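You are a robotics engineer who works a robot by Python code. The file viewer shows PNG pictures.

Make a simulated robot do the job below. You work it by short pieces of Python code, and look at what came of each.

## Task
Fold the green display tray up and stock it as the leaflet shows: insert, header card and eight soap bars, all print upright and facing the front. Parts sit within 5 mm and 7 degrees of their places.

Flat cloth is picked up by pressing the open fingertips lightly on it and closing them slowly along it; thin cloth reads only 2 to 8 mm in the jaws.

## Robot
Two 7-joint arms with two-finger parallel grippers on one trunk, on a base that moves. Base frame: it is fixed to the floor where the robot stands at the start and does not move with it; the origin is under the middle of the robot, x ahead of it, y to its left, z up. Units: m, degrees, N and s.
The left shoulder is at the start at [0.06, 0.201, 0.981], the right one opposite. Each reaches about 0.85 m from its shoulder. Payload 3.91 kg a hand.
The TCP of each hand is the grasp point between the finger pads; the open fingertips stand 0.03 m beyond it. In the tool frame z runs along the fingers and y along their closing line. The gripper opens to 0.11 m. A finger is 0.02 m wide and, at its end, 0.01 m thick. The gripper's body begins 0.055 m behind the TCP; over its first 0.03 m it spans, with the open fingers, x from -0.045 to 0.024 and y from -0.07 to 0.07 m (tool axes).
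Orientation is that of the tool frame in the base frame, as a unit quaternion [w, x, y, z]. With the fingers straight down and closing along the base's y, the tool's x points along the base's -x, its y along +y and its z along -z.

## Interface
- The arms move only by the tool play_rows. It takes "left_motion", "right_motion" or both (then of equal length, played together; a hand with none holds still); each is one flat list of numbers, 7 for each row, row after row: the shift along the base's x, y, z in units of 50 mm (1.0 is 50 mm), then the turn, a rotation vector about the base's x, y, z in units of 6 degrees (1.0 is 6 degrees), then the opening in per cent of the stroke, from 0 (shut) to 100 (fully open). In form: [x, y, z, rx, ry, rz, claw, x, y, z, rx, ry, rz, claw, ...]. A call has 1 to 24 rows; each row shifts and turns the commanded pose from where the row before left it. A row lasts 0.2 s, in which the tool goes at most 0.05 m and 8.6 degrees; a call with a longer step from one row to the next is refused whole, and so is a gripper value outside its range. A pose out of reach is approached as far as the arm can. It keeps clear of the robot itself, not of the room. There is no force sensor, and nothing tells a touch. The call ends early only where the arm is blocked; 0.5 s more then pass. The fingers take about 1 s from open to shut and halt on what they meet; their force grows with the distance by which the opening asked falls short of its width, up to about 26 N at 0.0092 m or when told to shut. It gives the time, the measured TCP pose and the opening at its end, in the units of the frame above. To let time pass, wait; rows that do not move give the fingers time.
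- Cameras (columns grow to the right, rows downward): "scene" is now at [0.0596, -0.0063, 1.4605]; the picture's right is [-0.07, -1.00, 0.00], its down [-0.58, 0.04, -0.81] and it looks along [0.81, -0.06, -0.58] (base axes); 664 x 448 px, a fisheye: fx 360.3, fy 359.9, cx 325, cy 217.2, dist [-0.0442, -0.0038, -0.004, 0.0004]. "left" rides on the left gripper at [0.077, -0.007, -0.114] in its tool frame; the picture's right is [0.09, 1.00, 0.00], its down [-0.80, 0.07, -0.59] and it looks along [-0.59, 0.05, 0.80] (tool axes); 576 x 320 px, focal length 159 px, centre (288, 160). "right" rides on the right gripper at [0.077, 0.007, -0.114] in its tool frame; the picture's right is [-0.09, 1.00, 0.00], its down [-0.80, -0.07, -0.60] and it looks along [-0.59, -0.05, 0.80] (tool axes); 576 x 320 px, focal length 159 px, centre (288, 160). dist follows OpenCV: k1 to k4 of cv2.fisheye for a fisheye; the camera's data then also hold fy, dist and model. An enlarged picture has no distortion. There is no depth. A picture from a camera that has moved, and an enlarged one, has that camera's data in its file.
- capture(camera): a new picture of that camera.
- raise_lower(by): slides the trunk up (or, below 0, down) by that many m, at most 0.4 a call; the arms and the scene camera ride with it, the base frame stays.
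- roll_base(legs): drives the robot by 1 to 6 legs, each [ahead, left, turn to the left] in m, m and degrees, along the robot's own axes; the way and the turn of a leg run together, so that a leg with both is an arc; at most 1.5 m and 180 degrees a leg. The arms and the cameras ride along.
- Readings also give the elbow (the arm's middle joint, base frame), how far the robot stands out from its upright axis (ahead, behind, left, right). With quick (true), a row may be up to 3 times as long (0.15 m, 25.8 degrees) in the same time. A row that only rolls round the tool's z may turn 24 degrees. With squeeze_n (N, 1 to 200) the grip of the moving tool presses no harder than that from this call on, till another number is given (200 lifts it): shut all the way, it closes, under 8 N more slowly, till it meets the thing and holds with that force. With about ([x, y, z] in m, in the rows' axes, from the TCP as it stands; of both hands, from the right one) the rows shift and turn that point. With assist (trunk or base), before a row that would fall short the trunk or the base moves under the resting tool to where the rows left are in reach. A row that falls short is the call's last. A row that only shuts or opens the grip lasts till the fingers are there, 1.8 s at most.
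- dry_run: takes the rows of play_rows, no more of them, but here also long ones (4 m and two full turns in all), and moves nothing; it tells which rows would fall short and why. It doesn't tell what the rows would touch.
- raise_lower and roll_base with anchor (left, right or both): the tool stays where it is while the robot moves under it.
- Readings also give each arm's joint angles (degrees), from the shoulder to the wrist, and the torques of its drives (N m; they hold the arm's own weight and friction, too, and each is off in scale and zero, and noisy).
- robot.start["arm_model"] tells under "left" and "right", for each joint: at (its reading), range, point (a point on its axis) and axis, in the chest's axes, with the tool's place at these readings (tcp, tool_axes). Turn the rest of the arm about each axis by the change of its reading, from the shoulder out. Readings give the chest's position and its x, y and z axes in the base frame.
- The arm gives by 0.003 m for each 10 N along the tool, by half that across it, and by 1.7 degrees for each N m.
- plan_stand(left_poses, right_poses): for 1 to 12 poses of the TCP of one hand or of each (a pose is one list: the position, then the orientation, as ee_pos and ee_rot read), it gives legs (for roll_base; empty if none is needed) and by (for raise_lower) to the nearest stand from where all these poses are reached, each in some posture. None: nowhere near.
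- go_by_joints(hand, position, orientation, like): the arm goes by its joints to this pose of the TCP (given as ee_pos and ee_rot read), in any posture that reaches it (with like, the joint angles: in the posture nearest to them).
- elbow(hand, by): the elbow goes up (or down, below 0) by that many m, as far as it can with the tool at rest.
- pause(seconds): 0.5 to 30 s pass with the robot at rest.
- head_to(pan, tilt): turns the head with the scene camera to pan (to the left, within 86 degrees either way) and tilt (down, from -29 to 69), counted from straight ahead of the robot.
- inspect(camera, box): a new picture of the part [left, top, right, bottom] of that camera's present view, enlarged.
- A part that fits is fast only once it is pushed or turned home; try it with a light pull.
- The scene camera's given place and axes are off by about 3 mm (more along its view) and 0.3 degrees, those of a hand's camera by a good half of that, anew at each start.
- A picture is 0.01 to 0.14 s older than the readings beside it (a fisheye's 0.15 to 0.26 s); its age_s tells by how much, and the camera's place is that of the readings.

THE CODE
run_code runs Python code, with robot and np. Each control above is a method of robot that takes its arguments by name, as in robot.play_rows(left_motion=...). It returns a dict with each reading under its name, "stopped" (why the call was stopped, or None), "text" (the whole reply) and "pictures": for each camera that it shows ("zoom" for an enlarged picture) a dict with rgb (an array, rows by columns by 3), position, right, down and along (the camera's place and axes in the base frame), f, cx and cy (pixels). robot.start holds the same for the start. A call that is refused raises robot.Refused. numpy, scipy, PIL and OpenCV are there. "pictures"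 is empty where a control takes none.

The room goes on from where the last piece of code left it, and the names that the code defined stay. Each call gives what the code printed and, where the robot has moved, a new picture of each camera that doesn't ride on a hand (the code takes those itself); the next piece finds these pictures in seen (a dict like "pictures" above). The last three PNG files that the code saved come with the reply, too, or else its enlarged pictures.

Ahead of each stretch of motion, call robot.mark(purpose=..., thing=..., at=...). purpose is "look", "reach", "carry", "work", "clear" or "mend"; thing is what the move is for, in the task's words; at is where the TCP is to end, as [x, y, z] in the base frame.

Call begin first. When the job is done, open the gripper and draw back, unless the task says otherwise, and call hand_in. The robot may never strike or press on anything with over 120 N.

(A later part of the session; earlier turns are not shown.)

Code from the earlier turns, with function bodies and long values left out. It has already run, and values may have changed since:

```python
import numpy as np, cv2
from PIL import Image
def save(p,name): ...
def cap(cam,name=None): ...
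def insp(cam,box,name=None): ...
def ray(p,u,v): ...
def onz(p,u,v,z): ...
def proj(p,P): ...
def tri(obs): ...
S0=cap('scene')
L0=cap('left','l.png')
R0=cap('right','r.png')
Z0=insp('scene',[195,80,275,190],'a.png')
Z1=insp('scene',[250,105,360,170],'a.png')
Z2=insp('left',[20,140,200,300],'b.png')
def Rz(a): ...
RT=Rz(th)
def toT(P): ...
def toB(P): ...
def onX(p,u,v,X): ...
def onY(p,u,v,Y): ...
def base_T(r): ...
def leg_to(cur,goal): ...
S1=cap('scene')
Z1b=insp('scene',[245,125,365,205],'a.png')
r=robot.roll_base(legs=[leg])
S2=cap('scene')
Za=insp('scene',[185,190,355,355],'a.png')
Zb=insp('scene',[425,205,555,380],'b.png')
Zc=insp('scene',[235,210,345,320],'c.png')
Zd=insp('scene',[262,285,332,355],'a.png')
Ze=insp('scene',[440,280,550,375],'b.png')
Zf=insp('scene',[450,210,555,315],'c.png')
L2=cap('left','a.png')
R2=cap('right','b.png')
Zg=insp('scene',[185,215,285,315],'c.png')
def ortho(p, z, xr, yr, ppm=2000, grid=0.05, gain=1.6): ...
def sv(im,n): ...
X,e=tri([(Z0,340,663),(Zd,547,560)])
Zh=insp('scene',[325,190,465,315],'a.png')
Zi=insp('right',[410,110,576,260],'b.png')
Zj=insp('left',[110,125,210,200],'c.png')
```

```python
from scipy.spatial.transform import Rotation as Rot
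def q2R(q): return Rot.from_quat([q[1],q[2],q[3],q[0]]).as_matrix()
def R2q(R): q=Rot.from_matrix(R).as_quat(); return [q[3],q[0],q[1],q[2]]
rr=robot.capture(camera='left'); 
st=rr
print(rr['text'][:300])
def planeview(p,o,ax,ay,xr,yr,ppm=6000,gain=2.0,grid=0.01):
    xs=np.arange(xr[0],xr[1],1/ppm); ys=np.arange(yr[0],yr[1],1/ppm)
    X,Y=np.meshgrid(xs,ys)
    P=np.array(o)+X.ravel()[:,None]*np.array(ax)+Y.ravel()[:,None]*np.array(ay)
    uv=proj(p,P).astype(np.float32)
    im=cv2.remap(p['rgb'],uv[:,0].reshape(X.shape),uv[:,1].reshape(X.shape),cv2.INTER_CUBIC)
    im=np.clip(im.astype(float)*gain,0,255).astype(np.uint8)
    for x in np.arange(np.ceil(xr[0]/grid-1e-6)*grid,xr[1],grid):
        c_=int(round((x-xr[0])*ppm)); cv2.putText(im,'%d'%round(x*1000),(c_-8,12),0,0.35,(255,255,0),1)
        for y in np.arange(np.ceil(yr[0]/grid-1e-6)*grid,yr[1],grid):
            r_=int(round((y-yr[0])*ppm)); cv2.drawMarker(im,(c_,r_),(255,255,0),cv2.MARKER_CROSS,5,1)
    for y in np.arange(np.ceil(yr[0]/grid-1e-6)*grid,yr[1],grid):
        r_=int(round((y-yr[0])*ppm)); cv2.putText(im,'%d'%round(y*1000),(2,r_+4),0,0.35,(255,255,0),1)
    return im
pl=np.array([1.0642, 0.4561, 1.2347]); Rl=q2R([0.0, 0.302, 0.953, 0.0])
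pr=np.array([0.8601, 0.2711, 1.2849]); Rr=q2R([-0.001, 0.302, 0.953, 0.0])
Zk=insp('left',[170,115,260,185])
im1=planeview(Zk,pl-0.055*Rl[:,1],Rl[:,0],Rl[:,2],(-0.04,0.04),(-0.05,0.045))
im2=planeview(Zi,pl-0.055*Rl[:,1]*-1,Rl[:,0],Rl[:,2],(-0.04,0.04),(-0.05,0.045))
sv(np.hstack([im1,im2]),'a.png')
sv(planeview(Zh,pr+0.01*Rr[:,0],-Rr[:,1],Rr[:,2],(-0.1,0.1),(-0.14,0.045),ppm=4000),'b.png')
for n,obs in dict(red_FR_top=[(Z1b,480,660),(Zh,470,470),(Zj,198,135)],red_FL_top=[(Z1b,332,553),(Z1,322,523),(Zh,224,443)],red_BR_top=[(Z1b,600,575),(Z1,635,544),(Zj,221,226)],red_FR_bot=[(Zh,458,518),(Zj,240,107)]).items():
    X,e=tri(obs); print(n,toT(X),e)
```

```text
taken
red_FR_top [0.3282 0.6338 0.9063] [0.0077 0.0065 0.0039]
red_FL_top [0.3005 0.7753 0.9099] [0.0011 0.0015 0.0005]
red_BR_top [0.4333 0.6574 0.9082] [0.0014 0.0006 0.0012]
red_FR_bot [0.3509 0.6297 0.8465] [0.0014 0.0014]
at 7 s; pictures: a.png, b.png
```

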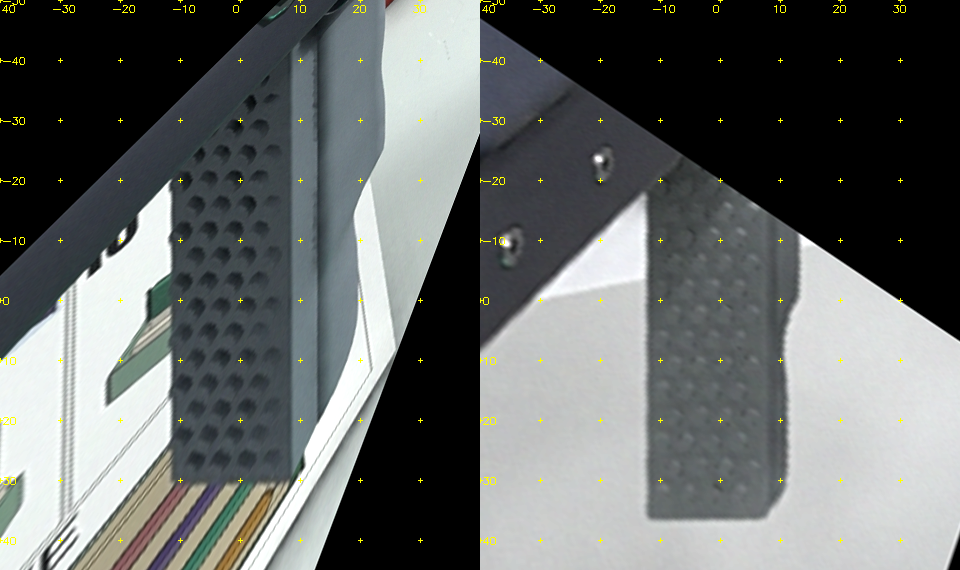

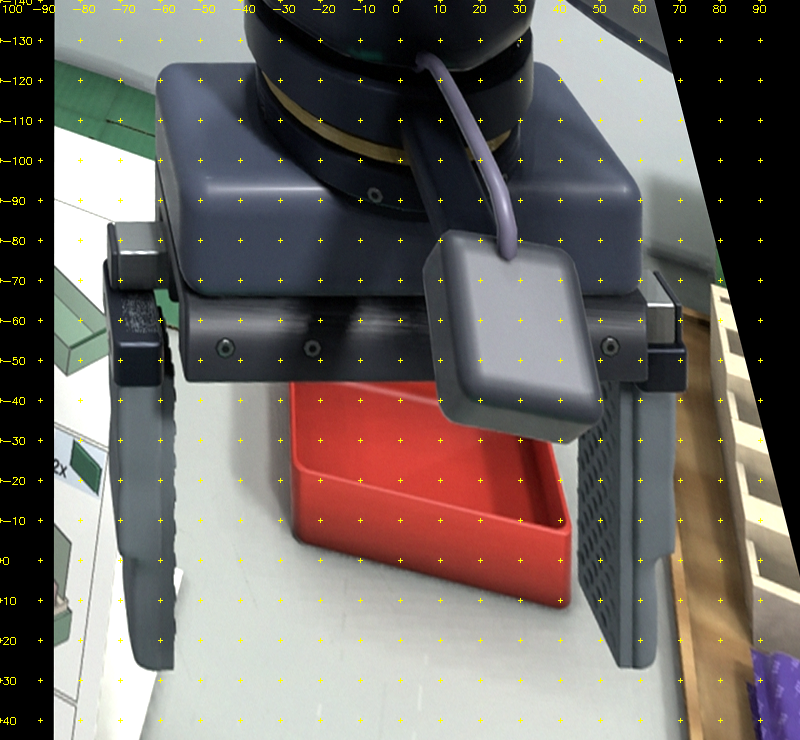

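```python
Zl=insp('right',[230,0,390,90],'a.png'); Zm=insp('left',[185,0,345,90],'b.png')
AM=robot.start['arm_model']
def fk_chest(side,q):
    m=AM[side]; T=np.eye(4); pts=[]; axs=[]
    for i in range(7):
        a=np.array(m['axis'][i]); a=a/np.linalg.norm(a); p=np.array(m['point'][i])
        pts.append(T[:3,:3]@p+T[:3,3]); axs.append(T[:3,:3]@a)
        R=Rot.from_rotvec(a*np.radians(q[i]-m['at'][i])).as_matrix()
        M=np.eye(4); M[:3,:3]=R; M[:3,3]=p-R@p; T=T@M
    return T[:3,:3]@np.array(m['tcp'])+T[:3,3], T[:3,:3]@np.array(m['tool_axes']).T, np.array(pts), np.array(axs)
def fkT(side,q,stand,zc=1.129):
    p,R,pts,axs=fk_chest(side,q); Rc=Rz(np.radians(stand[2])); o=np.array([stand[0],stand[1],zc])
    return Rc@p+o,Rc@R,pts@Rc.T+o,axs@Rc.T
QH={'left':np.array([-24.4,13.7,-1.7,86.1,-18,88.3,24.5]),'right':np.array([-25.0,8.7,11.3,86,-17.9,97.3,35.9])}
def ik(side,p,R,stand,q0=None,zc=1.129,it=150,qref=None):
    q=np.array(QH[side] if q0 is None else q0,float); rg=np.array(AM[side]['range'])
    for k in range(it):
        pp,RR,pts,axs=fkT(side,q,stand,zc)
        e=np.r_[p-pp,0.25*Rot.from_matrix(R@RR.T).as_rotvec()]
        if np.linalg.norm(e)<2e-4: break
        J=np.vstack([np.cross(axs,pp-pts).T,0.25*axs.T])
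        if np.linalg.norm(e)>0.04: e=e*0.04/np.linalg.norm(e)
        dq=J.T@np.linalg.solve(J@J.T+2e-4*np.eye(6),e)
        q=np.clip(q+np.degrees(dq),rg[:,0]+2,rg[:,1]-2)
    pp,RR,pts,axs=fkT(side,q,stand,zc)
    return q,np.linalg.norm(p-pp),np.degrees(np.linalg.norm(Rot.from_matrix(R@RR.T).as_rotvec())),pts
def rv(ax,deg): ax=np.array(ax,float); return Rot.from_rotvec(ax/np.linalg.norm(ax)*np.radians(deg)).as_matrix()
D0=np.diag([-1.,1,-1])
def Rd(yaw,ty=0,tx=0):
    # fingers down; yaw about Z; then tilt about tool y (ty>0: wrist moves to the camera side), then about tool x (tx>0: wrist moves to tool +y)
    return Rz(np.radians(yaw))@D0@rv([0,1,0],-ty)@rv([1,0,0],tx)
print(-Rd(0,30)[:,2],-Rd(0,0,30)[:,2])
print(fkT('left',QH['left'],[-0.4446,0.6423,25.25])[0],toT(pl))
for uv in [(95,100),(160,115),(300,110),(390,80),(412,20)]:
    P=onz(Zl,*uv,0.25); print((P-[0.6339,0.5687,0])@Rz(np.radians(-35.16)))
```

```text
[-0.5   -0.     0.866] [-0.     0.5    0.866]
[-0.1345  0.9579  1.2353] [-0.1303  0.9572  1.2347]
[ 0.197  -0.2789  0.25  ]
[ 0.2241 -0.18    0.25  ]
[0.2374 0.0413 0.25  ]
[0.2134 0.1794 0.25  ]
[0.1484 0.205  0.25  ]
at 7 s; pictures: a.png, b.png
```

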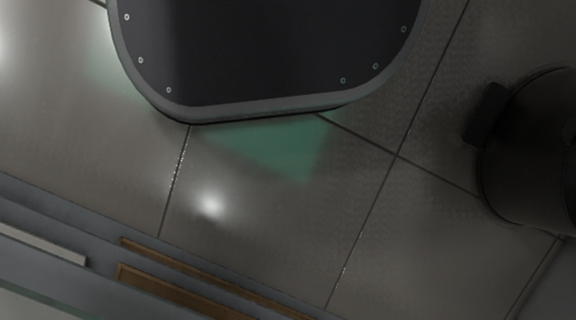

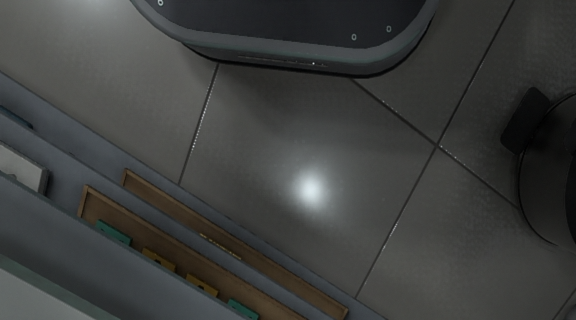

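```python
def inrob(P): return (np.array(P)-[0.6339,0.5687,0])@Rz(np.radians(-35.16))
for obs in [[(Zl,343,80),(Zm,354,36)],[(Zl,375,66),(Zm,388,29)],[(Zl,168,90),(Zm,160,2)]]:
    X,e=tri(obs); print(inrob(X),e)
zb=X[2]
for uv in [(108,10),(120,65),(150,105),(185,120),(320,110),(370,95),(405,60),(421,10)]:
    print(inrob(onz(Zl,*uv,zb-0.02)),end=' ')
print()
for obs in [[(Zl,122,238),(Zm,127,170)],[(Zl,119,264),(Zm,86,186)],[(Zl,86,257),(Zm,47,170)]]:
    X,e=tri(obs); print(toT(X),e)
def segdist(a,b,c,d):
    s=np.linspace(0,1,25)[:,None]; A=a+(b-a)*s; B=c+(d-c)*s
    return np.min(np.linalg.norm(A[:,None]-B[None],axis=-1))
LF=[(np.array([0.065,0.832,0.87]),np.array([0.217,0.835,1.133])),(np.array([0.217,0.835,1.133]),np.array([0.22,1.28,1.133]))]
def lfclear(pts,p): 
    return min(min(segdist(pts[3],pts[5],*l),segdist(pts[5],p,*l)) for l in LF)
def tipR(R,tip): return np.array(tip)-0.03*R[:,2]
for stand in [(-0.29,0.42,0),(-0.33,0.46,-25),(-0.335,0.5,-45)]:
    print(stand); q=None
    for name,R,tip in [('bin',Rd(100),(0.312,0.70,0.885)),('bin2',Rd(100),(0.06,0.70,0.885)),('drag0',Rd(60,40),(0.425,0.895,0.87)),('drag1',Rd(60,0),(0.36,0.63,0.87)),('lift0',Rd(90),(0.30,0.75,0.87)),('lift1',Rd(90,0,-30),(0.31,0.75,0.895))]:
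        p=tipR(R,tip); q,e,ea,pts=ik('left',p,R,stand,q)
        print(name,np.round(q),round(e,3),round(ea,1),'elb',np.round(pts[3],2),'wr',np.round(pts[5],2),'lf',round(lfclear(pts,p),3))
```

```text
[0.2054 0.1135 0.2156] [0.0005 0.0005]
[0.1933 0.1625 0.2161] [0.0007 0.0007]
[ 0.1941 -0.1652  0.218 ] [0.0013 0.0013]
[ 0.0906 -0.2449  0.198 ] [ 0.1544 -0.2381  0.198 ] [ 0.2075 -0.1979  0.198 ] [ 0.2317 -0.1427  0.198 ] [0.2384 0.0809 0.198 ] [0.2264 0.1618 0.198 ] [0.1882 0.2137 0.198 ] [0.1325 0.2314 0.198 ] 
[0.0525 0.543  0.0671] [0.0022 0.0022]
[0.0532 0.5708 0.325 ] [0.0015 0.0015]
[0.0622 0.5163 0.3256] [0.0017 0.0017]
(-0.29, 0.42, 0)
bin [ -3.  59. -23.  65.  -0.  55.  92.] 0.0 0.0 elb [0.06 0.66 1.3 ] wr [0.31 0.7  1.12] lf 0.151
bin2 [-12.  33. -32. 125.  -8.  22.  92.] 0.0 0.0 elb [-0.05  0.68  1.41] wr [0.06 0.7  1.12] lf 0.135
drag0 [  3.  75. -36.  44. -27.  36.  70.] 0.0 0.0 elb [0.09 0.67 1.2 ] wr [0.35 0.76 1.05] lf 0.115
drag1 [ -3.  69. -13.  49.  -9.  62.  63.] 0.0 0.0 elb [0.08 0.65 1.25] wr [0.36 0.63 1.11] lf 0.202
lift0 [  4.  58. -19.  65.  -4.  53.  79.] 0.0 0.0 elb [0.05 0.7  1.29] wr [0.3  0.75 1.11] lf 0.101
lift1 [ 14.  95. -22.   4.  -5. 113.  77.] 0.098 7.0 elb [0.1  0.69 1.08] wr [0.39 0.75 1.  ] lf 0.13
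(-0.33, 0.46, -25)
bin [ 16.  47. -30.  77.   6.  49.  87.] 0.0 0.0 elb [0.08 0.65 1.32] wr [0.31 0.7  1.12] lf 0.156
bin2 [  7.  22. -40. 132.  -3.  17.  84.] 0.0 0.0 elb [-0.03  0.68  1.42] wr [0.06 0.7  1.12] lf 0.135
drag0 [ 22.  63. -43.  59. -20.  26.  70.] 0.0 0.0 elb [0.13 0.64 1.23] wr [0.35 0.76 1.05] lf 0.128
drag1 [ 17.  55. -18.  64.  -4.  54.  61.] 0.0 0.0 elb [0.11 0.63 1.29] wr [0.36 0.63 1.11] lf 0.212
lift0 [ 25.  46. -24.  77.   3.  47.  73.] 0.0 0.0 elb [0.08 0.68 1.32] wr [0.3  0.75 1.11] lf 0.107
lift1 [ 31.  70. -25.  26.   1. 103.  76.] 0.0 0.0 elb [0.14 0.68 1.18] wr [0.43 0.75 1.1 ] lf 0.134
(-0.335, 0.5, -45)
bin [ 33.  38. -35.  87.  15.  44.  78.] 0.0 0.0 elb [0.11 0.62 1.34] wr [0.31 0.7  1.12] lf 0.162
bin2 [ 32.  13. -40. 138.   8.  13.  67.] 0.0 0.0 elb [0.   0.66 1.42] wr [0.06 0.7  1.12] lf 0.135
drag0 [ 39.  56. -47.  70.  -9.  18.  61.] 0.0 0.0 elb [0.17 0.61 1.25] wr [0.35 0.76 1.05] lf 0.142
drag1 [ 33.  44. -24.  76.   4.  48.  54.] 0.0 0.0 elb [0.13 0.61 1.32] wr [0.36 0.63 1.11] lf 0.227
lift0 [ 43.  37. -29.  86.  12.  43.  63.] 0.0 0.0 elb [0.11 0.65 1.33] wr [0.3  0.75 1.11] lf 0.114
lift1 [ 47.  56. -31.  46.   7.  92.  71.] 0.0 0.0 elb [0.17 0.65 1.23] wr [0.43 0.75 1.1 ] lf 0.162
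at 7 s; pictures: none, as the robot has not moved
```

```python
CMD={}; LAST={}
def meas(r,side): return toT(r[side+'_ee_pos']), RT.T@q2R(r[side+'_ee_rot'])
def standof(r):
    c=toT(r['chest position']); ax=np.array(r['chest axes'])[0]@RT
    return np.array([c[0],c[1],np.degrees(np.arctan2(ax[1],ax[0]))]),c[2]
def upd(r):
    if 'left_ee_pos' in r: LAST.clear(); LAST.update(r)
def sync(r=None,sides=('left','right')):
    if r is not None: upd(r)
    for s in sides:
        p,R=meas(LAST,s); CMD[s]=dict(p=p,R=R,g=CMD.get(s,{}).get('g',0.11))
def W(p=None,R=None,g=None,v=0.04,w=8.0,n=None,tip=None): return dict(p=p,R=R,g=g,v=v,w=w,n=n,tip=tip)
def samples(side,wps,smooth=False):
    c=CMD[side]; p0,R0,g0=c['p'],c['R'],c['g']; out=[]
    for wp in wps:
        R1=R0 if wp['R'] is None else wp['R']
        if wp['tip'] is not None: p1=np.array(wp['tip'],float)-0.03*R1[:,2]
        else: p1=p0 if wp['p'] is None else np.array(wp['p'],float)
        g1=g0 if wp['g'] is None else wp['g']
        rvv=Rot.from_matrix(R1@R0.T).as_rotvec()
        n=wp['n'] or max(1,int(np.ceil(max(np.linalg.norm(p1-p0)/wp['v'],np.degrees(np.linalg.norm(rvv))/wp['w'])-1e-6)))
        for i in range(1,n+1):
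            s=i/n; out.append((p0+(p1-p0)*s,Rot.from_rotvec(rvv*s).as_matrix()@R0,g1))
        p0,R0,g0=p1,R1,g1
    if smooth and len(out)>3:
        P=np.array([c['p']]+[o[0] for o in out]); Q=P.copy(); Q[1:-1]=0.25*P[:-2]+0.5*P[1:-1]+0.25*P[2:]
        out=[(Q[i+1],o[1],o[2]) for i,o in enumerate(out)]
    return out
def torows(side,S):
    p0,R0=CMD[side]['p'],CMD[side]['R']; rows=[]
    for p,R,g in S:
        rows.append(list(RT@(p-p0)/0.05)+list(np.degrees(RT@Rot.from_matrix(R@R0.T).as_rotvec())/6)+[float(np.clip(g/0.11*100,0,100))]); p0,R0=p,R
    return [[float(x) for x in r_] for r_ in rows]
def show(r=None,sides=('left','right')):
    r=r or LAST
    for s in sides:
        p,R=meas(r,s); c=CMD[s]
        print(s,'tip',np.round(p+0.03*R[:,2],4),'err mm',np.round((p-c['p'])*1000,1),'deg',np.round(np.degrees(Rot.from_matrix(R@c['R'].T).as_rotvec()),1),'w',r[s+'_grip_width'],'q',np.round(r[s+'_joint angles']).astype(int),'elb',np.round(toT(r[s+'_elbow']),2))
def play(left=None,right=None,smooth=False,dry=False,quiet=False,**kw):
    S={}
    for s,wps in (('left',left),('right',right)):
        if wps is not None: S[s]=samples(s,wps,smooth) if isinstance(wps[0],dict) else list(wps)
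    N=max(len(v) for v in S.values())
    for s in S: S[s]=S[s]+[S[s][-1]]*(N-len(S[s]))
    if dry:
        k=max(1,int(np.ceil(N/24))); idx=list(range(N-1,-1,-k))[::-1]
        r=robot.dry_run(**{s+'_motion':sum(torows(s,[S[s][i] for i in idx]),[]) for s in S}); print(N,'rows:',r['text'][:500]); return r
    nch=int(np.ceil(N/24)); bounds=[int(round(N*i/nch)) for i in range(nch+1)]
    for a,b in zip(bounds[:-1],bounds[1:]):
        r=robot.play_rows(**{s+'_motion':sum(torows(s,S[s][a:b]),[]) for s in S},**kw); upd(r)
        for s in S: CMD[s]=dict(p=S[s][b-1][0],R=S[s][b-1][1],g=S[s][b-1][2])
        if r['stopped']:
            print('STOPPED',r['stopped']); show(r,S.keys()); sync(r,S.keys()); raise RuntimeError('stopped')
    if not quiet: show(r,S.keys())
    return r
def mark(purpose,thing,at): robot.mark(purpose=purpose,thing=thing,at=[float(x) for x in toB(at)])
def drive(goals,**kw):
    cur,_=standof(LAST); legs=[]
    for g in goals: legs.append(leg_to(cur,g)); cur=np.array(g,float)
    r=robot.roll_base(legs=legs,**kw); sync(r); print('stopped',r['stopped'],'stand',standof(r)); return r
sync(r)
mark('reach','red bin, which blocks the green display tray',(0.312,0.70,0.915))
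r=drive([(-0.32,0.49,-35)])
r=robot.head_to(pan=52,tilt=50); upd(r); show()
```

```text
stopped None stand (array([ -0.3195,   0.4901, -34.1657]), np.float64(1.1294))
left tip [0.1113 0.3826 1.2039] err mm [-0.1  0.4  0.1] deg [0. 0. 0.] w 0.1102 q [-24  14  -2  86 -18  88  24] elb [-0.06  0.65  1.45]
right tip [-0.0882  0.1938  1.2545] err mm [-0.   0.4  0.1] deg [0. 0. 0.] w 0.1099 q [-25   9  11  86 -18  97  36] elb [-0.4   0.18  1.45]
at 12 s; pictures: scene
```

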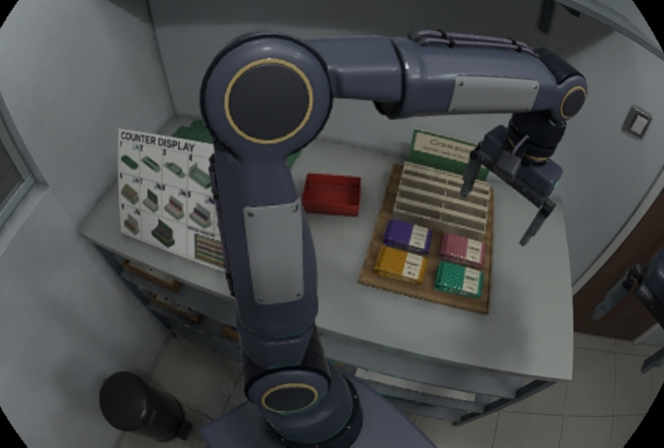

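```python
S3=cap('scene')
Zn=insp('scene',[280,135,390,245],'a.png')
Zo=insp('scene',[385,120,505,240],'b.png')
Zp=insp('scene',[355,205,500,320])
L3=cap('left','c.png')
Zq=insp('scene',[115,125,225,235])
```

```text
at 12 s; pictures: a.png, b.png, c.png
```

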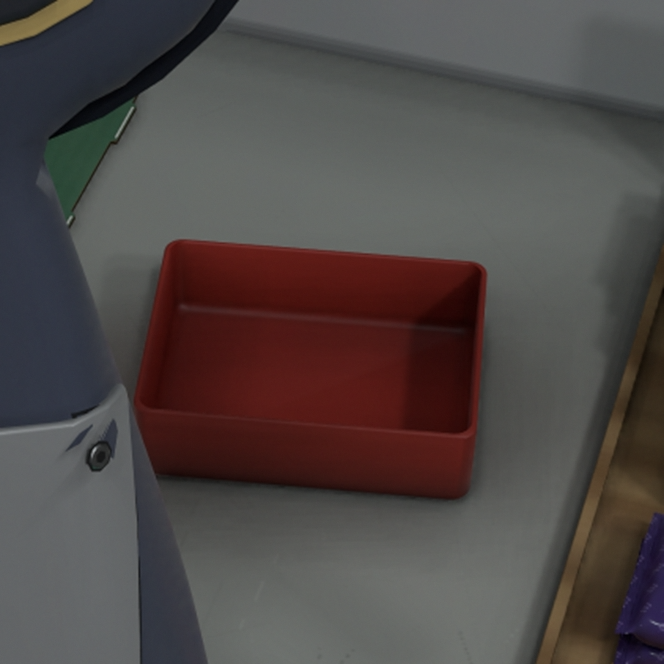

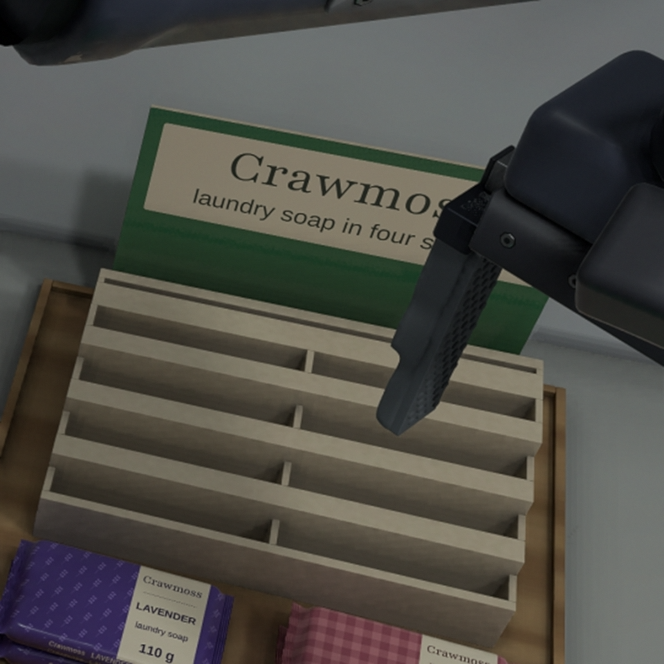

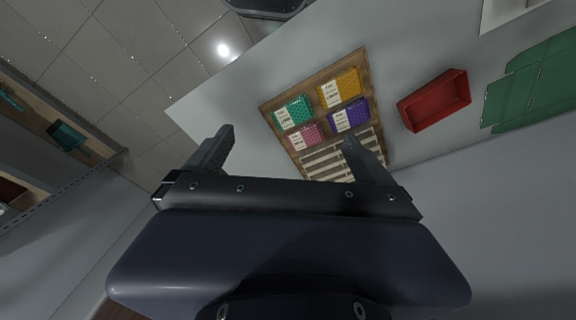

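```python
Zr=insp('left',[385,20,576,140],'a.png')
Zs=insp('left',[245,40,405,190],'b.png')
for n,obs in dict(red_FL=[(Z1b,332,553),(Z1,322,523),(Zh,224,443),(Zn,136,406)],red_BR=[(Z1b,600,575),(Z1,635,544),(Zj,221,226),(Zn,487,264)],red_BL=[(Z1b,443,496),(Z1,455,463),(Zn,168,240)],red_FR=[(Zh,470,470),(Zj,198,135),(Zn,474,436)],
   ins_BL=[(Zf,82,220),(Zo,101,268)],ins_BR=[(Zf,510,316),(Zo,543,361)],ins_FL=[(Zf,54,421),(Zo,41,494)],ins_FR=[(Zf,527,543),(Zo,514,606)],head_TL=[(Zf,132,81),(Zo,151,107)]).items():
    X,e=tri(obs); print(n,toT(X),e)
```

```text
red_FL [0.3004 0.7754 0.9097] [0.0012 0.0013 0.0007 0.0006]
red_BR [0.4327 0.6555 0.9089] [0.0021 0.0003 0.0024 0.0034]
red_BL [0.4052 0.7983 0.9076] [0.0007 0.0011 0.0005]
red_FR [0.3385 0.632  0.9007] [0.0031 0.0009 0.0024]
ins_BL [0.4856 0.5441 0.9544] [0.0001 0.0001]
ins_BR [0.4745 0.3033 0.9617] [0.0001 0.0001]
ins_FL [0.3373 0.5452 0.9165] [0.0006 0.0006]
ins_FR [0.33   0.303  0.9234] [0.0004 0.0004]
head_TL [0.507  0.5379 1.0524] [0. 0.]
at 12 s; pictures: a.png, b.png
```

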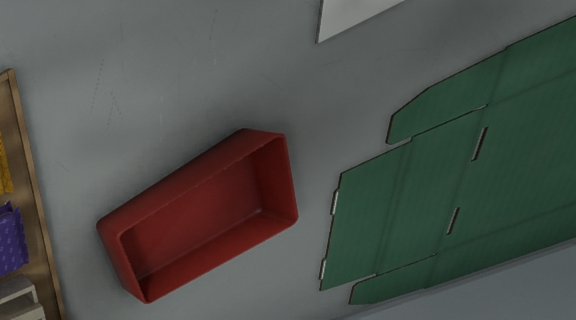

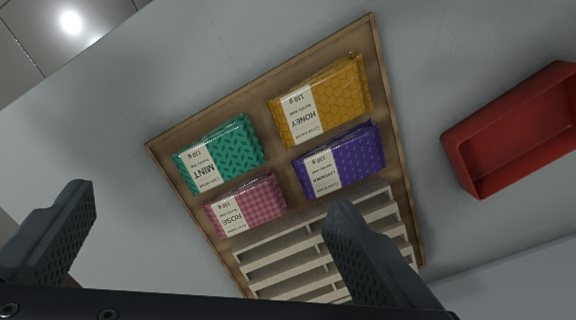

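```python
binb=np.array([0.4172,0.727]); Rb=Rd(-79)
mark('reach','red bin, which blocks the green display tray',(*binb,0.913))
wp=[W(tip=(0.385,0.70,1.0),R=Rb,g=0.04),W(tip=(*binb,0.945),v=0.03)]
play(left=wp,dry=True)
play(left=wp,smooth=True)
L4=cap('left','a.png')
Zt=insp('left',[170,40,410,190],'b.png')
```

```text
15 rows: every row is in reach
left tip [0.4155 0.7265 0.9451] err mm [-1.5 -0.4  0.1] deg [-0.2  0.3 -0.1] w 0.0403 q [ 37  47 -10  51  -8  69 -86] elb [0.13 0.69 1.3 ]
at 15 s; pictures: scene, a.png, b.png
```

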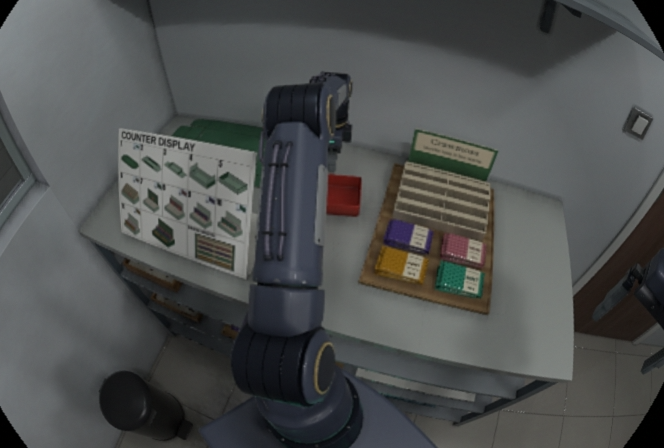

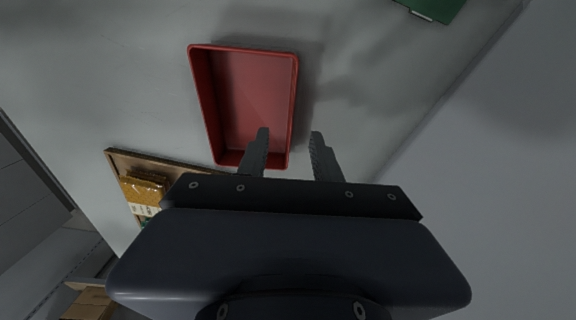

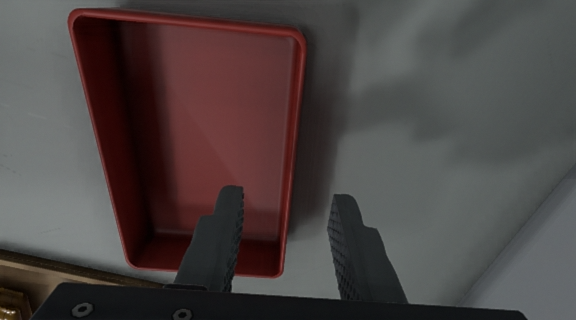

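```python
a=toT(onz(Zt,302,40,0.909)); b=toT(onz(Zt,282,265,0.909)); print(a,b,(a+b)/2)
for n,obs in dict(red_BL=[(Z1b,443,496),(Z1,455,463),(Zn,168,240),(Zt,304,31),(Zr,298,220)],red_FL=[(Z1b,332,553),(Zn,136,406),(Zt,69,11),(Zr,284,133)],red_BR=[(Z1b,600,575),(Zn,487,264),(Zt,283,276),(Zr,146,303)]).items():
    X,e=tri(obs); print(n,toT(X),e)
m=(a+b)/2; binb=m[:2]
if np.linalg.norm(binb-[0.4172,0.727])<0.008:
    play(left=[W(tip=(*binb,0.885),v=0.025),W(g=0.0,n=1)],squeeze_n=18)
    BIN_GRIP=dict(CMD['left'])
    print(LAST['left_joint torques'])
```

```text
[0.405  0.7916 0.909 ] [0.4319 0.6649 0.909 ] [0.4185 0.7283 0.909 ]
red_BL [0.4038 0.7961 0.9079] [0.0013 0.0018 0.002  0.0015 0.0039]
red_FL [0.3019 0.7751 0.9074] [0.0029 0.0013 0.0026 0.0025]
red_BR [0.4333 0.6537 0.9075] [0.0044 0.0018 0.0025 0.0049]
left tip [0.4182 0.7289 0.8857] err mm [-0.2  0.7  0.7] deg [-0.1  0.   0. ] w 0.0026 q [ 39  52  -9  52  -8  62 -86] elb [0.14 0.69 1.27]
[-4.73, -18.53, 1.31, -4.55, 0.11, 0.08, 0.03]
at 19 s; pictures: scene
```

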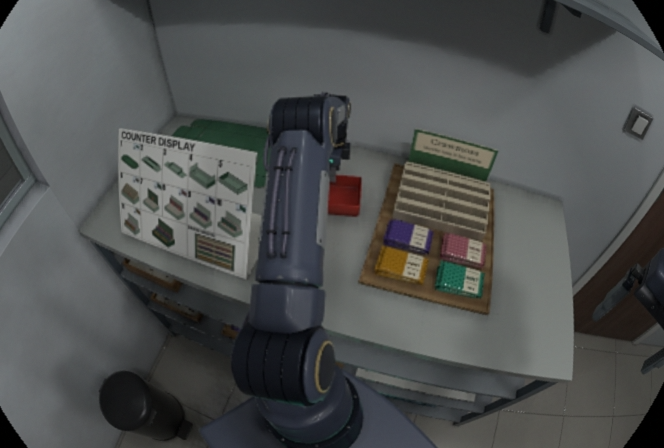

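```python
BIN_HOME=binb.copy(); park=np.array([0.135,0.70])
mark('carry','red bin, parked out of the way',(*park,0.915))
wp=[W(tip=(binb[0]-0.01,binb[1]-0.005,0.903),v=0.02),W(tip=(0.30,0.70,0.905)),W(tip=(park[0]+0.005,park[1],0.9)),W(tip=(*park,0.8853),v=0.008)]
play(left=wp,dry=True)
play(left=wp,smooth=True)
cap('left','a.png')
mark('clear','red bin',(park[0]+0.02,park[1],0.97))
play(left=[W(g=0.03,n=1),W(tip=(*park,0.935),v=0.03)])
L5=cap('left','b.png')
```

```text
12 rows: every row is in reach
left tip [0.1333 0.7006 0.8869] err mm [-1.7  0.7  1.6] deg [-0.1  0.   0. ] w 0.0026 q [ 32  19 -17 125 -20  23 -76] elb [0.01 0.71 1.41]
left tip [0.1327 0.7022 0.9362] err mm [-2.2  2.3  1.2] deg [-0.1  0.1  0. ] w 0.0297 q [ 30  10 -17 124 -20  33 -76] elb [-0.04  0.71  1.43]
at 24 s; pictures: scene, a.png, b.png
```

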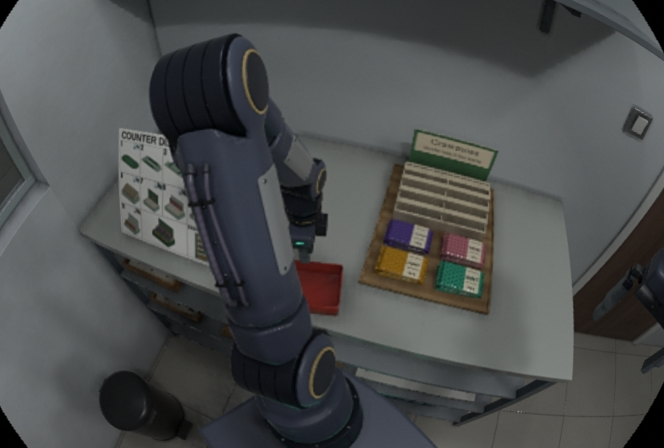

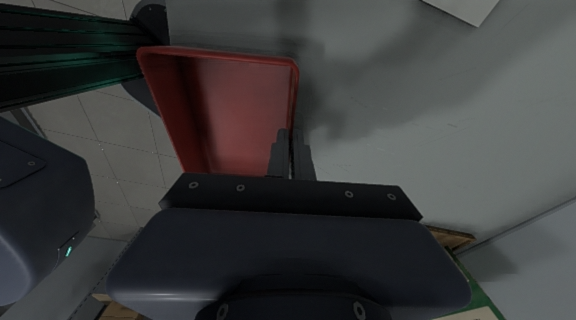

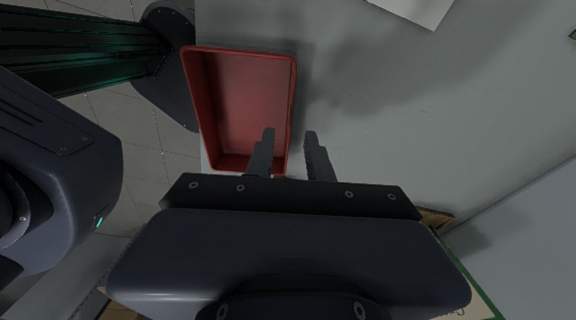

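```python
for n,obs in dict(endnear=[(Z1,386,481),(Z1b,385,501),(Zr,341,173)],endfar=[(Z1,581,424),(Z1b,555,444),(Zr,321,288)],foot=[(Z1,210,569),(Z1b,233,590),(Zr,318,42),(L5,436,30)]).items():
    X,e=tri(obs); print(n,toT(X),e)
def edge_tip(R,contact):
    # tip centre such that the lowest x-edge of the finger end is at 'contact'
    s=-np.sign(R[2,0]) if abs(R[2,0])>1e-6 else 0
    return np.array(contact)-s*0.01*R[:,0]
Rg=Rd(-120,-38)
c0=np.array([0.432,0.895,0.885])
mark('reach','green display tray (flat blank)',edge_tip(Rg,c0)-0.03*Rg[:,2])
wp=[W(tip=(0.27,0.73,0.96),R=Rd(-98,-12),g=0.03),W(tip=(0.41,0.86,0.925),R=Rg),W(tip=edge_tip(Rg,c0),v=0.025)]
play(left=wp,dry=True)
play(left=wp,smooth=True)
L6=cap('left','a.png'); Zu=insp('left',[200,30,400,190],'b.png')
print(LAST['left_joint torques'])
```

```text
endnear [0.3872 0.8478 0.8817] [0.001  0.0019 0.0014]
endfar [0.5422 0.8544 0.8756] [0.0018 0.0022 0.0039]
foot [0.252  0.8258 0.8699] [0.0005 0.0012 0.0027 0.0014]
12 rows: every row is in reach
left tip [0.4342 0.8998 0.8931] err mm [-1.7 -2.   2. ] deg [-0.   0.1  0.2] w 0.0297 q [ 38  50 -22  66 -47  30 -97] elb [0.14 0.7  1.28]
[-3.64, -17.59, 0.2, -4.1, -0.19, -0.07, -0.07]
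at 28 s; pictures: scene, a.png, b.png
```

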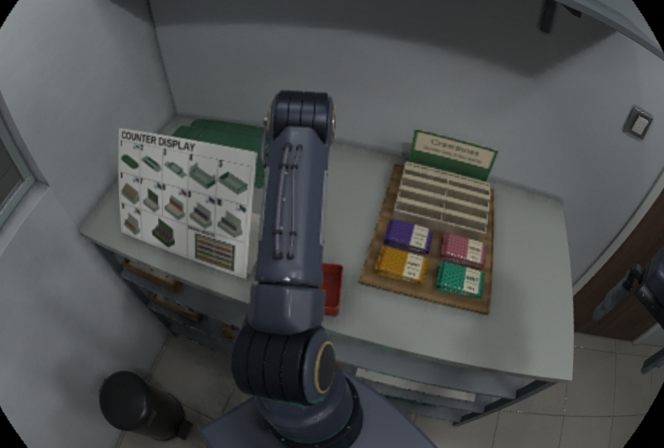

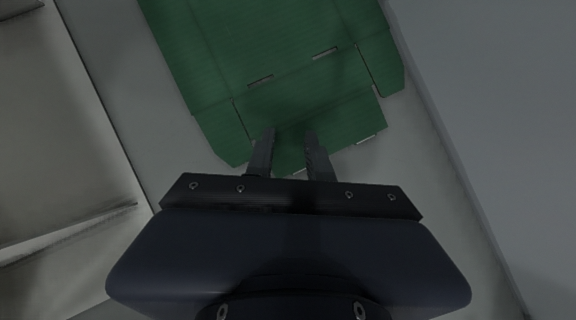

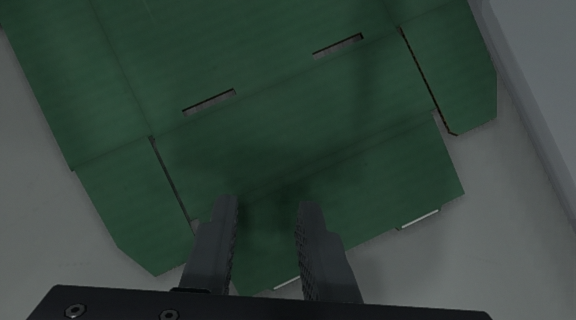

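```python
OBS=dict(s1=[(Z1b,323,427),(Z1,314,408),(Zr,486,127),(Zu,184,112)],s2=[(Z1b,359,418),(Z1,357,399),(Zr,474,160),(Zu,235,92)],s3=[(Z1b,418,397),(Z1,424,378),(Zr,457,207),(Zu,313,55)],s4=[(Z1b,453,388),(Z1,464,369),(Zr,449,234),(Zu,362,37)],endfar=[(Z1,581,424),(Z1b,555,444),(Zr,321,288),(Zu,464,193)],ear=[(Z1,300,477),(Z1b,310,496),(Zr,392,115),(Zu,156,275)])
for n,obs in OBS.items():
    X,e=tri(obs); X2,e2=tri(obs[2:]); X3,e3=tri([obs[0],obs[3]]); print(n,toT(X),e,toT(X2),e2,toT(X3))
sv(ortho(Zu,0.871,(0.32,0.63),(0.84,1.08),ppm=2500,gain=2,grid=0.02),'a.png')
insp('left',[240,60,290,95],'b.png')
```

```text
s1 [0.4162 0.9802 0.8699] [0.0028 0.0029 0.0038 0.0046] [0.4193 0.9836 0.8613] [0.0017 0.0017] [0.4176 0.9794 0.8714]
s2 [0.4485 0.9783 0.8699] [0.0026 0.0021 0.0027 0.0044] [0.4526 0.9815 0.8626] [0.0019 0.0019] [0.4495 0.9779 0.8707]
s3 [0.4997 0.9751 0.8738] [0.0018 0.0015 0.0045 0.0027] [0.5074 0.9827 0.8615] [0.0016 0.0016] [0.5001 0.9747 0.8761]
s4 [0.5311 0.9727 0.8746] [0.0009 0.0007 0.0027 0.0022] [0.5363 0.977  0.8679] [0.0018 0.0018] [0.5314 0.9724 0.876 ]
endfar [0.5504 0.8633 0.8691] [0.0019 0.0013 0.0051 0.0021] [0.5528 0.8639 0.8642] [0.0031 0.0031] [0.5513 0.8636 0.8709]
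ear [0.3595 0.9013 0.8668] [0.0032 0.0041 0.0042 0.0051] [0.3613 0.9006 0.8602] [0.0015 0.0015] [0.3611 0.9012 0.8676]
at 28 s; pictures: a.png, b.png
```

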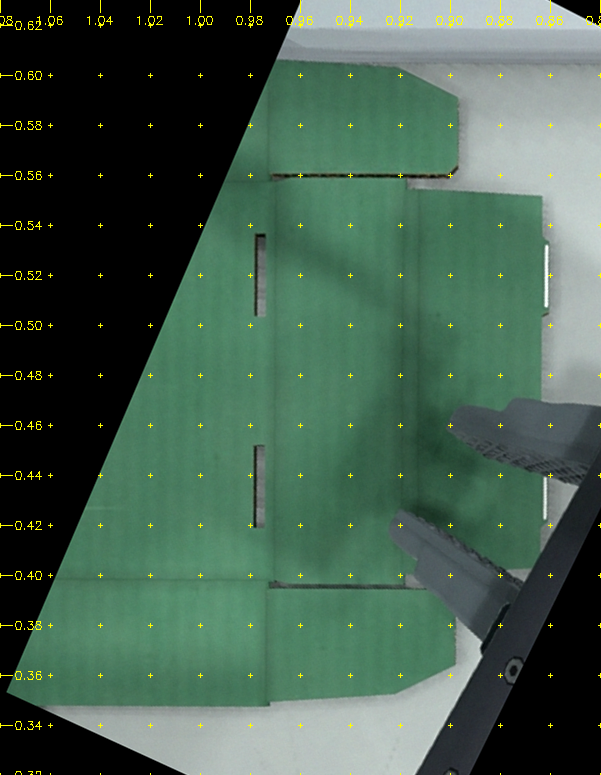

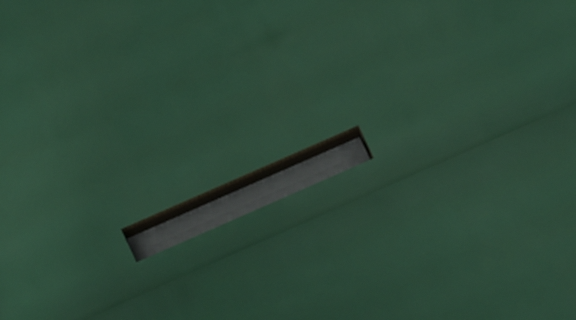

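```python
from scipy.optimize import least_squares
PIC={}
def reg(name,cam,*ps):
    for p in ps: p['cam']=cam; p['shot']=name
reg('S0','scene',S0,Z0,Z1); reg('S1','scene',S1,Z1b); reg('S2','scene',S2,Za,Zb,Zc,Zd,Ze,Zf,Zg,Zh); reg('S3','scene',S3,Zn,Zo,Zp,Zq)
reg('L0','left',L0,Z2); reg('L2','left',L2,Zj,Zk,Zm); reg('L3','left',L3,Zr,Zs); reg('L4','left',L4,Zt); reg('L5','left',L5); reg('L6','left',L6,Zu)
reg('R0','right',R0); reg('R2','right',R2,Zi,Zl)
def patch(p,P,ax,ay,h=24,res=0.0005):
    g=(np.arange(-h,h+1))*res; X,Y=np.meshgrid(g,g)
    Q=np.array(P)+X.ravel()[:,None]*ax+Y.ravel()[:,None]*ay
    uv=proj(p,Q).astype(np.float32)
    H,Wd=p['rgb'].shape[:2]
    if uv.min()<0 or uv[:,0].max()>Wd-1 or uv[:,1].max()>H-1: return None
    im=cv2.remap(p['rgb'],uv[:,0].reshape(X.shape),uv[:,1].reshape(X.shape),cv2.INTER_LINEAR).astype(np.float32)
    return im
def match(pa,pb,PT,ax=(1,0,0),ay=(0,1,0),h=22,s=26,res=0.0006,thr=0.75):
    P=toB(PT); ax=RT@np.array(ax,float); ay=RT@np.array(ay,float)
    A=patch(pa,P,ax,ay,h,res); B=patch(pb,P,ax,ay,h+s,res)
    if A is None or B is None: return None
    A=cv2.GaussianBlur(A,(0,0),1.0);B=cv2.GaussianBlur(B,(0,0),1.0)
    m=cv2.matchTemplate(B,A,cv2.TM_CCOEFF_NORMED); _,mx,_,(i,j)=cv2.minMaxLoc(m)
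    if mx<thr or i in(0,2*s) or j in(0,2*s): return None
    di=0.5*(m[j,i-1]-m[j,i+1])/(m[j,i-1]-2*m[j,i]+m[j,i+1]); dj=0.5*(m[j-1,i]-m[j+1,i])/(m[j-1,i]-2*m[j,i]+m[j+1,i])
    return proj(pb,P+(i+di-s)*res*ax+(j+dj-s)*res*ay),mx
TR=[]
def track(ref,others,PT,tag=None,**k):
    obs=[(ref,*proj(ref,toB(PT)))]
    for o in others:
        m=match(ref,o,PT,**k)
        if m is not None: obs.append((o,*m[0]))
    if len(obs)>1: TR.append((tag,obs))
    return len(obs)
print([track(Zu,[Z1,Z1b,Zr,L4],(x,y,0.866),'blank',thr=0.6) for x,y in [(0.417,0.978),(0.451,0.978),(0.504,0.978),(0.538,0.978),(0.553,0.864),(0.362,0.899),(0.346,0.975),(0.562,0.90),(0.35,0.922)]])
sv(np.hstack([ortho(Zp,0.905,(0.12,0.36),(0.26,0.6),ppm=1600,gain=1.5,grid=0.02),ortho(Zs,0.905,(0.12,0.36),(0.26,0.6),ppm=1600,gain=1.5,grid=0.02)]),'a.png')
```

```text
[2, 3, 2, 2, 3, 1, 3, 4, 4]
at 28 s; pictures: a.png
```

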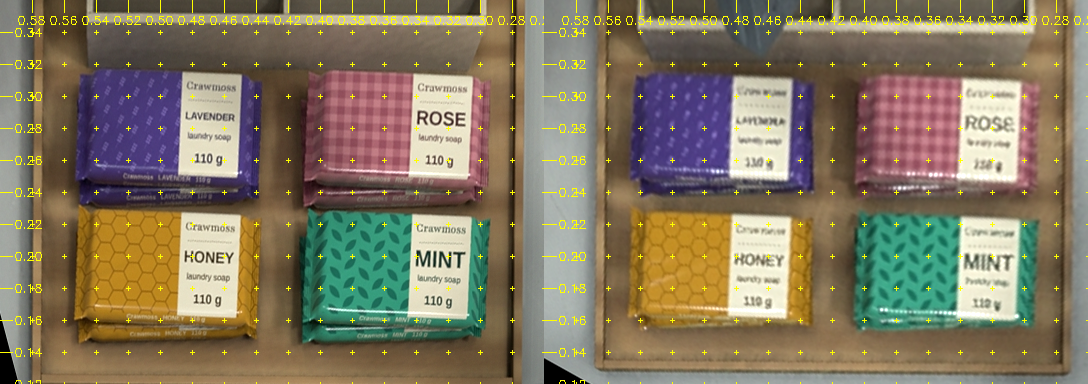

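```python
Zv=insp('left',[255,115,335,165],'a.png')   # fingertips, opening 0.0297
Zw=insp('scene',[385,120,505,240]); Zw['cam']='scene'; Zw['shot']='S6'
Zv['cam']='left'; Zv['shot']='L6'
print([track(Zp,[Ze,Zb,Zs,L2,R2],(x,y,0.905),'soap',h=30) for x,y in [(0.198,0.468),(0.284,0.468),(0.198,0.325),(0.284,0.325)]])
print([track(Zp,[Ze,Zb,Zs,L2,R2,L4],(x,y,0.872),'board',h=25) for x,y in [(0.132,0.578),(0.132,0.274)]])
lx=np.array([0.152,0,0.263]); lx/=np.linalg.norm(lx)
print([track(Zq,[Za,Zg,Z0],(0.065+s*lx[0],y,0.868+s*lx[2]),'leaf',ax=(0,1,0),ay=lx,h=35,s=25,res=0.0008) for s,y in [(0.28,1.2),(0.28,1.1),(0.22,1.13),(0.22,1.04),(0.13,1.04),(0.05,1.22),(0.04,1.08),(0.07,0.98)]])
print([track(Zw,[Zf,Zb,Z2,L2,L5],(0.51,y,z),'head',ax=(0,1,0),ay=(0,0,1),h=30,res=0.0007) for y,z in [(0.49,1.0),(0.45,1.01),(0.35,1.01),(0.31,1.0)]])
for t,obs in TR:
    X,e=tri(obs); print(t,[o[0]['shot'] for o in obs],toT(X),np.round(e*1000,1))
```

```text
[5, 4, 4, 4]
[1, 3]
[1, 3, 3, 4, 4, 3, 1, 1]
[4, 2, 2, 2]
blank ['L6', 'L3'] [0.4164 0.9817 0.8609] [1.2 1.2]
blank ['L6', 'S1', 'L3'] [0.448  0.9784 0.8681] [3.  3.7 2.8]
blank ['L6', 'L3'] [0.5048 0.9809 0.8619] [1.4 1.4]
blank ['L6', 'L3'] [0.538  0.9796 0.8638] [1.4 1.4]
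blank ['L6', 'S0', 'S1'] [0.5509 0.8642 0.8692] [0.2 0.6 0.5]
blank ['L6', 'S0', 'S1'] [0.3417 0.9798 0.8657] [5.4 2.7 2.6]
blank ['L6', 'S0', 'S1', 'L3'] [0.5591 0.8989 0.8686] [1.  1.4 1.8 3.9]
blank ['L6', 'S0', 'S1', 'L3'] [0.3458 0.9244 0.8646] [4.  3.2 3.  3.4]
soap ['S3', 'S2', 'S2', 'L3', 'L2'] [0.202  0.4658 0.8987] [1.6 2.  2.  3.4 2.4]
soap ['S3', 'S2', 'S2', 'L3'] [0.2819 0.4662 0.9071] [2.  0.7 0.7 2.8]
soap ['S3', 'S2', 'S2', 'L3'] [0.1952 0.3245 0.9086] [1.6 0.  0.1 1.6]
soap ['S3', 'S2', 'S2', 'L3'] [0.278  0.3255 0.9117] [1.6 0.2 0.2 2.1]
board ['S3', 'L3', 'R2'] [0.1306 0.2732 0.8745] [1.6 1.2 1.2]
leaf ['S3', 'S2', 'S0'] [0.2008 1.0933 1.1162] [1.2 0.8 0.4]
leaf ['S3', 'S2', 'S0'] [0.1696 1.1193 1.0658] [2.1 1.5 0.8]
leaf ['S3', 'S2', 'S2', 'S0'] [0.171  1.0338 1.0649] [1.2 0.7 0.6 0.4]
leaf ['S3', 'S2', 'S2', 'S0'] [0.1267 1.0342 0.9872] [1.1 0.8 0.7 0.6]
leaf ['S3', 'S2', 'S0'] [0.0877 1.2141 0.9174] [0.8 1.1 0.3]
head ['S6', 'S2', 'S2', 'L2'] [0.5401 0.4862 0.9777] [2.2 1.6 1.6 2.2]
head ['S6', 'L2'] [0.5379 0.4467 0.9882] [1. 1.]
head ['S6', 'L0'] [0.5323 0.346  0.9918] [1.9 1.9]
head ['S6', 'L0'] [0.5324 0.3048 0.9814] [2. 2.]
at 28 s; pictures: a.png
```

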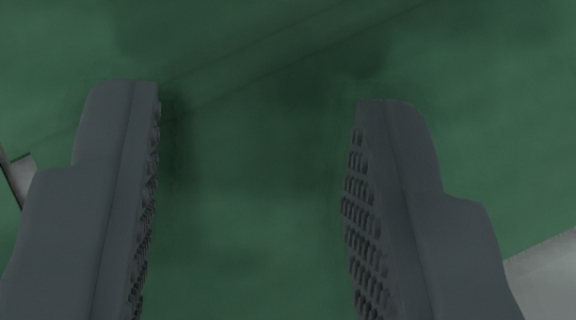

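```python
CAL={c:np.zeros(6) for c in ('scene','left','right')}
def axes(p): return np.array([p['right'],p['down'],p['along']],float).T
def corr(p,d=None,extra=None):
    d=CAL[p['cam']] if d is None else d
    if extra is not None: d=d+extra
    A=axes(p); q=dict(p); q['position']=np.array(p['position'])+A@d[:3]
    A2=A@Rot.from_rotvec(d[3:]).as_matrix(); q['right'],q['down'],q['along']=A2.T; return q
def toolpt(p,pt):
    # point given in the tool frame of a hand camera's own hand -> base frame (nominal mount)
    s=1 if p['cam']=='left' else -1
    return np.array(p['position'])+axes(p)@(MOUNT[p['cam']][1].T@(np.array(pt)-MOUNT[p['cam']][0]))
st0=robot.start
MOUNT={'left':(q2R(st0['left_ee_rot']).T@(L0['position']-st0['left_ee_pos']), q2R(st0['left_ee_rot']).T@axes(L0)),
       'right':(q2R(st0['right_ee_rot']).T@(R0['position']-st0['right_ee_pos']), q2R(st0['right_ee_rot']).T@axes(R0))}
print(MOUNT)
KN=[(Zv,157,83,toolpt(Zv,(0.01,-0.01485,0.03)),0.15),(Zv,358,100,toolpt(Zv,(0.01,0.01485,0.03)),0.15)]
for x,xm in((0.01,0.0086),(-0.01,-0.0114)):
    KN.append((Zk,*proj(Zk,pl-0.055*Rl[:,1]+xm*Rl[:,0]+0.0303*Rl[:,2]),toolpt(Zk,(x,-0.055,0.03)),0.2))
# right fingertips seen by the scene camera (S2), left fingertip seen by the right camera
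KN+= [(Zh,106,577,pr+Rr@np.array([0.01,0.055,0.03]),1.0),(Zh,492,552,pr+Rr@np.array([0.01,-0.055,0.03]),1.0)]
for k in KN: print(k[0]['shot'],np.round(k[1:3],1),proj(k[0],k[3]))
TR2=[t for t in TR if not (t[0]=='blank' and tri(t[1])[1].max()>0.0052)]
TR2+= [('blank',o) for o in OBS.values()]
TR2+= [('tab',[(S0,386,414),(R0,277,53),(L3,164,109),(R2,9,-2)][:3]),('x',[(Z1,210,569),(Z1b,233,590),(Zr,318,42),(L5,436,30)])]
def ba(TRK,KN,planes=('blank','soap'),verbose=True):
    cams=['scene','left','right']; shots=sorted({o[0]['shot'] for t,obs in TRK for o in obs}|{k[0]['shot'] for k in KN})
    X0=np.array([tri(obs)[0] for t,obs in TRK]); nS=len(shots)
    sig={'scene':np.array([.003,.003,.005]+[np.radians(.3)]*3),'left':np.array([.0017]*3+[np.radians(.17)]*3)}; sig['right']=sig['left']
    ss=np.array([.0005]*3+[np.radians(.06)]*3)
    nf={'scene':360.,'left':159.,'right':159.}
    def unpack(x): return {c:x[6*i:6*i+6]*sig[c] for i,c in enumerate(cams)},{s:x[18+6*i:24+6*i]*ss for i,s in enumerate(shots)},X0+x[18+6*nS:].reshape(-1,3)*0.005
    def res(x):
        C,Sx,X=unpack(x); r=list(x[:18+6*nS])
        for (t,obs),P in zip(TRK,X):
            for p,u,v in obs:
                s=max(0.25*p['f']/nf[p['cam']],0.8); r+=list((proj(corr(p,C[p['cam']],Sx[p['shot']]),P)-[u,v])/s)
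        for p,u,v,P,sg in KN:
            own=p['cam']!='scene' and np.linalg.norm(P-p['position'])<0.2
            r+=list((proj(corr(p,C[p['cam']],None if own else Sx[p['shot']]),P)-[u,v])/(sg*p['f']/nf[p['cam']]))
        for pl_ in planes:
            z=np.array([P[2] for (t,o),P in zip(TRK,X) if t==pl_])
            if len(z): r+=list((z-z.mean())/0.0005)
        return np.array(r)
    s=least_squares(res,np.zeros(18+6*nS+X0.size),loss='soft_l1',f_scale=1.5,max_nfev=25)
    C,Sx,X=unpack(s.x)
    if verbose:
        print('cost',s.cost,len(s.fun))
        for c in cams: print(c,np.round(C[c][:3]*1000,1),np.round(np.degrees(C[c][3:]),2))
        for pl_ in list(planes)+['tab','x','board']: print(pl_,np.round([toT(P)[2] for (t,o),P in zip(TRK,X) if t==pl_],4))
    return C,Sx,X
C,Sx,X=ba(TR2,KN)
```

```text
{'left': (array([ 0.0783, -0.0052, -0.1154]), array([[ 0.0864, -0.8009, -0.5925],
       [ 0.9963,  0.0694,  0.0515],
       [-0.0001, -0.5947,  0.8039]])), 'right': (array([ 0.078 ,  0.0067, -0.113 ]), array([[-0.0885, -0.7994, -0.5943],
       [ 0.9961, -0.0712, -0.0525],
       [-0.0005, -0.5967,  0.8025]]))}
L6 [157  83] [142.5598  77.754 ]
L6 [358 100] [333.4694  93.0129]
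L2 [370.5  41.8] [361.1704  40.4296]
L2 [380.6 123.1] [372.1601 121.9983]
S2 [106 577] [110.7632 582.9763]
S2 [492 552] [490.0094 560.6663]
cost 60.41480775898847 315
scene [ 1.3 -0.1  2.1] [-0.34  0.04  0.14]
left [-2.4 -0.8  1.9] [ 0.08 -0.07  0.03]
right [ 0.4 -0.5  0.5] [0.02 0.1  0.05]
blank [0.859  0.859  0.8589 0.859  0.8586 0.8584 0.8585 0.8595 0.8591 0.8591
 0.8592 0.8591 0.859 ]
soap [0.8958 0.8959 0.8959 0.8958]
tab [0.8581]
x [0.8608]
board [0.8617]
at 28 s; pictures: none, as the robot has not moved
```

```python
print(Rl.T@(L2['position']-pl), Rr.T@(R2['position']-pr))
print(q2R(LAST['left_ee_rot']).T@(L6['position']-LAST['left_ee_pos']))
c=CMD['left']; print('vs cmd',c['R'].T@(toT(L6['position'])-c['p']))
for Lx,tip in((L4,(0.4172,0.727,0.945)),(L5,(0.135,0.70,0.935))):
    print('vs cmd',Rb.T@(toT(Lx['position'])-(np.array(tip)+[0,0,0.03])), 'rot',np.degrees(Rot.from_matrix(Rb.T@RT.T@axes(Lx)@MOUNT['left'][1].T).as_rotvec()))
for Lx,tip in((L4,(0.4155,0.7265,0.9451)),(L5,(0.1327,0.7022,0.9362)),):
    Rm=RT.T@axes(Lx)@MOUNT['left'][1].T
    print('vs meas',Rm.T@(toT(Lx['position'])-(np.array(tip)-0.03*Rm[:,2])))
for i in range(3):
    r=robot.capture(camera='left'); print(r['pictures']['left']['position'], list(r.keys()))
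```

```text
[ 0.0771 -0.0074 -0.1151] [ 0.0775  0.0058 -0.1141]
[ 0.0783 -0.0078 -0.115 ]
vs cmd [ 0.0776 -0.0081 -0.1181]
vs cmd [ 0.0786 -0.0081 -0.1146] rot [ 0.2936 -0.3212 -0.1789]
vs cmd [ 0.0788 -0.0096 -0.1164] rot [ 0.2254 -0.1134 -0.1211]
vs meas [ 0.0779 -0.0068 -0.1149]
vs meas [ 0.0759 -0.0082 -0.1153]
[ 1.2658 -0.0553  1.0556] ['stopped', 'text', 'taken', 'pictures']
[ 1.2658 -0.0553  1.0556] ['stopped', 'text', 'taken', 'pictures']
[ 1.2658 -0.0553  1.0556] ['stopped', 'text', 'taken', 'pictures']
at 28 s; pictures: none, as the robot has not moved
```

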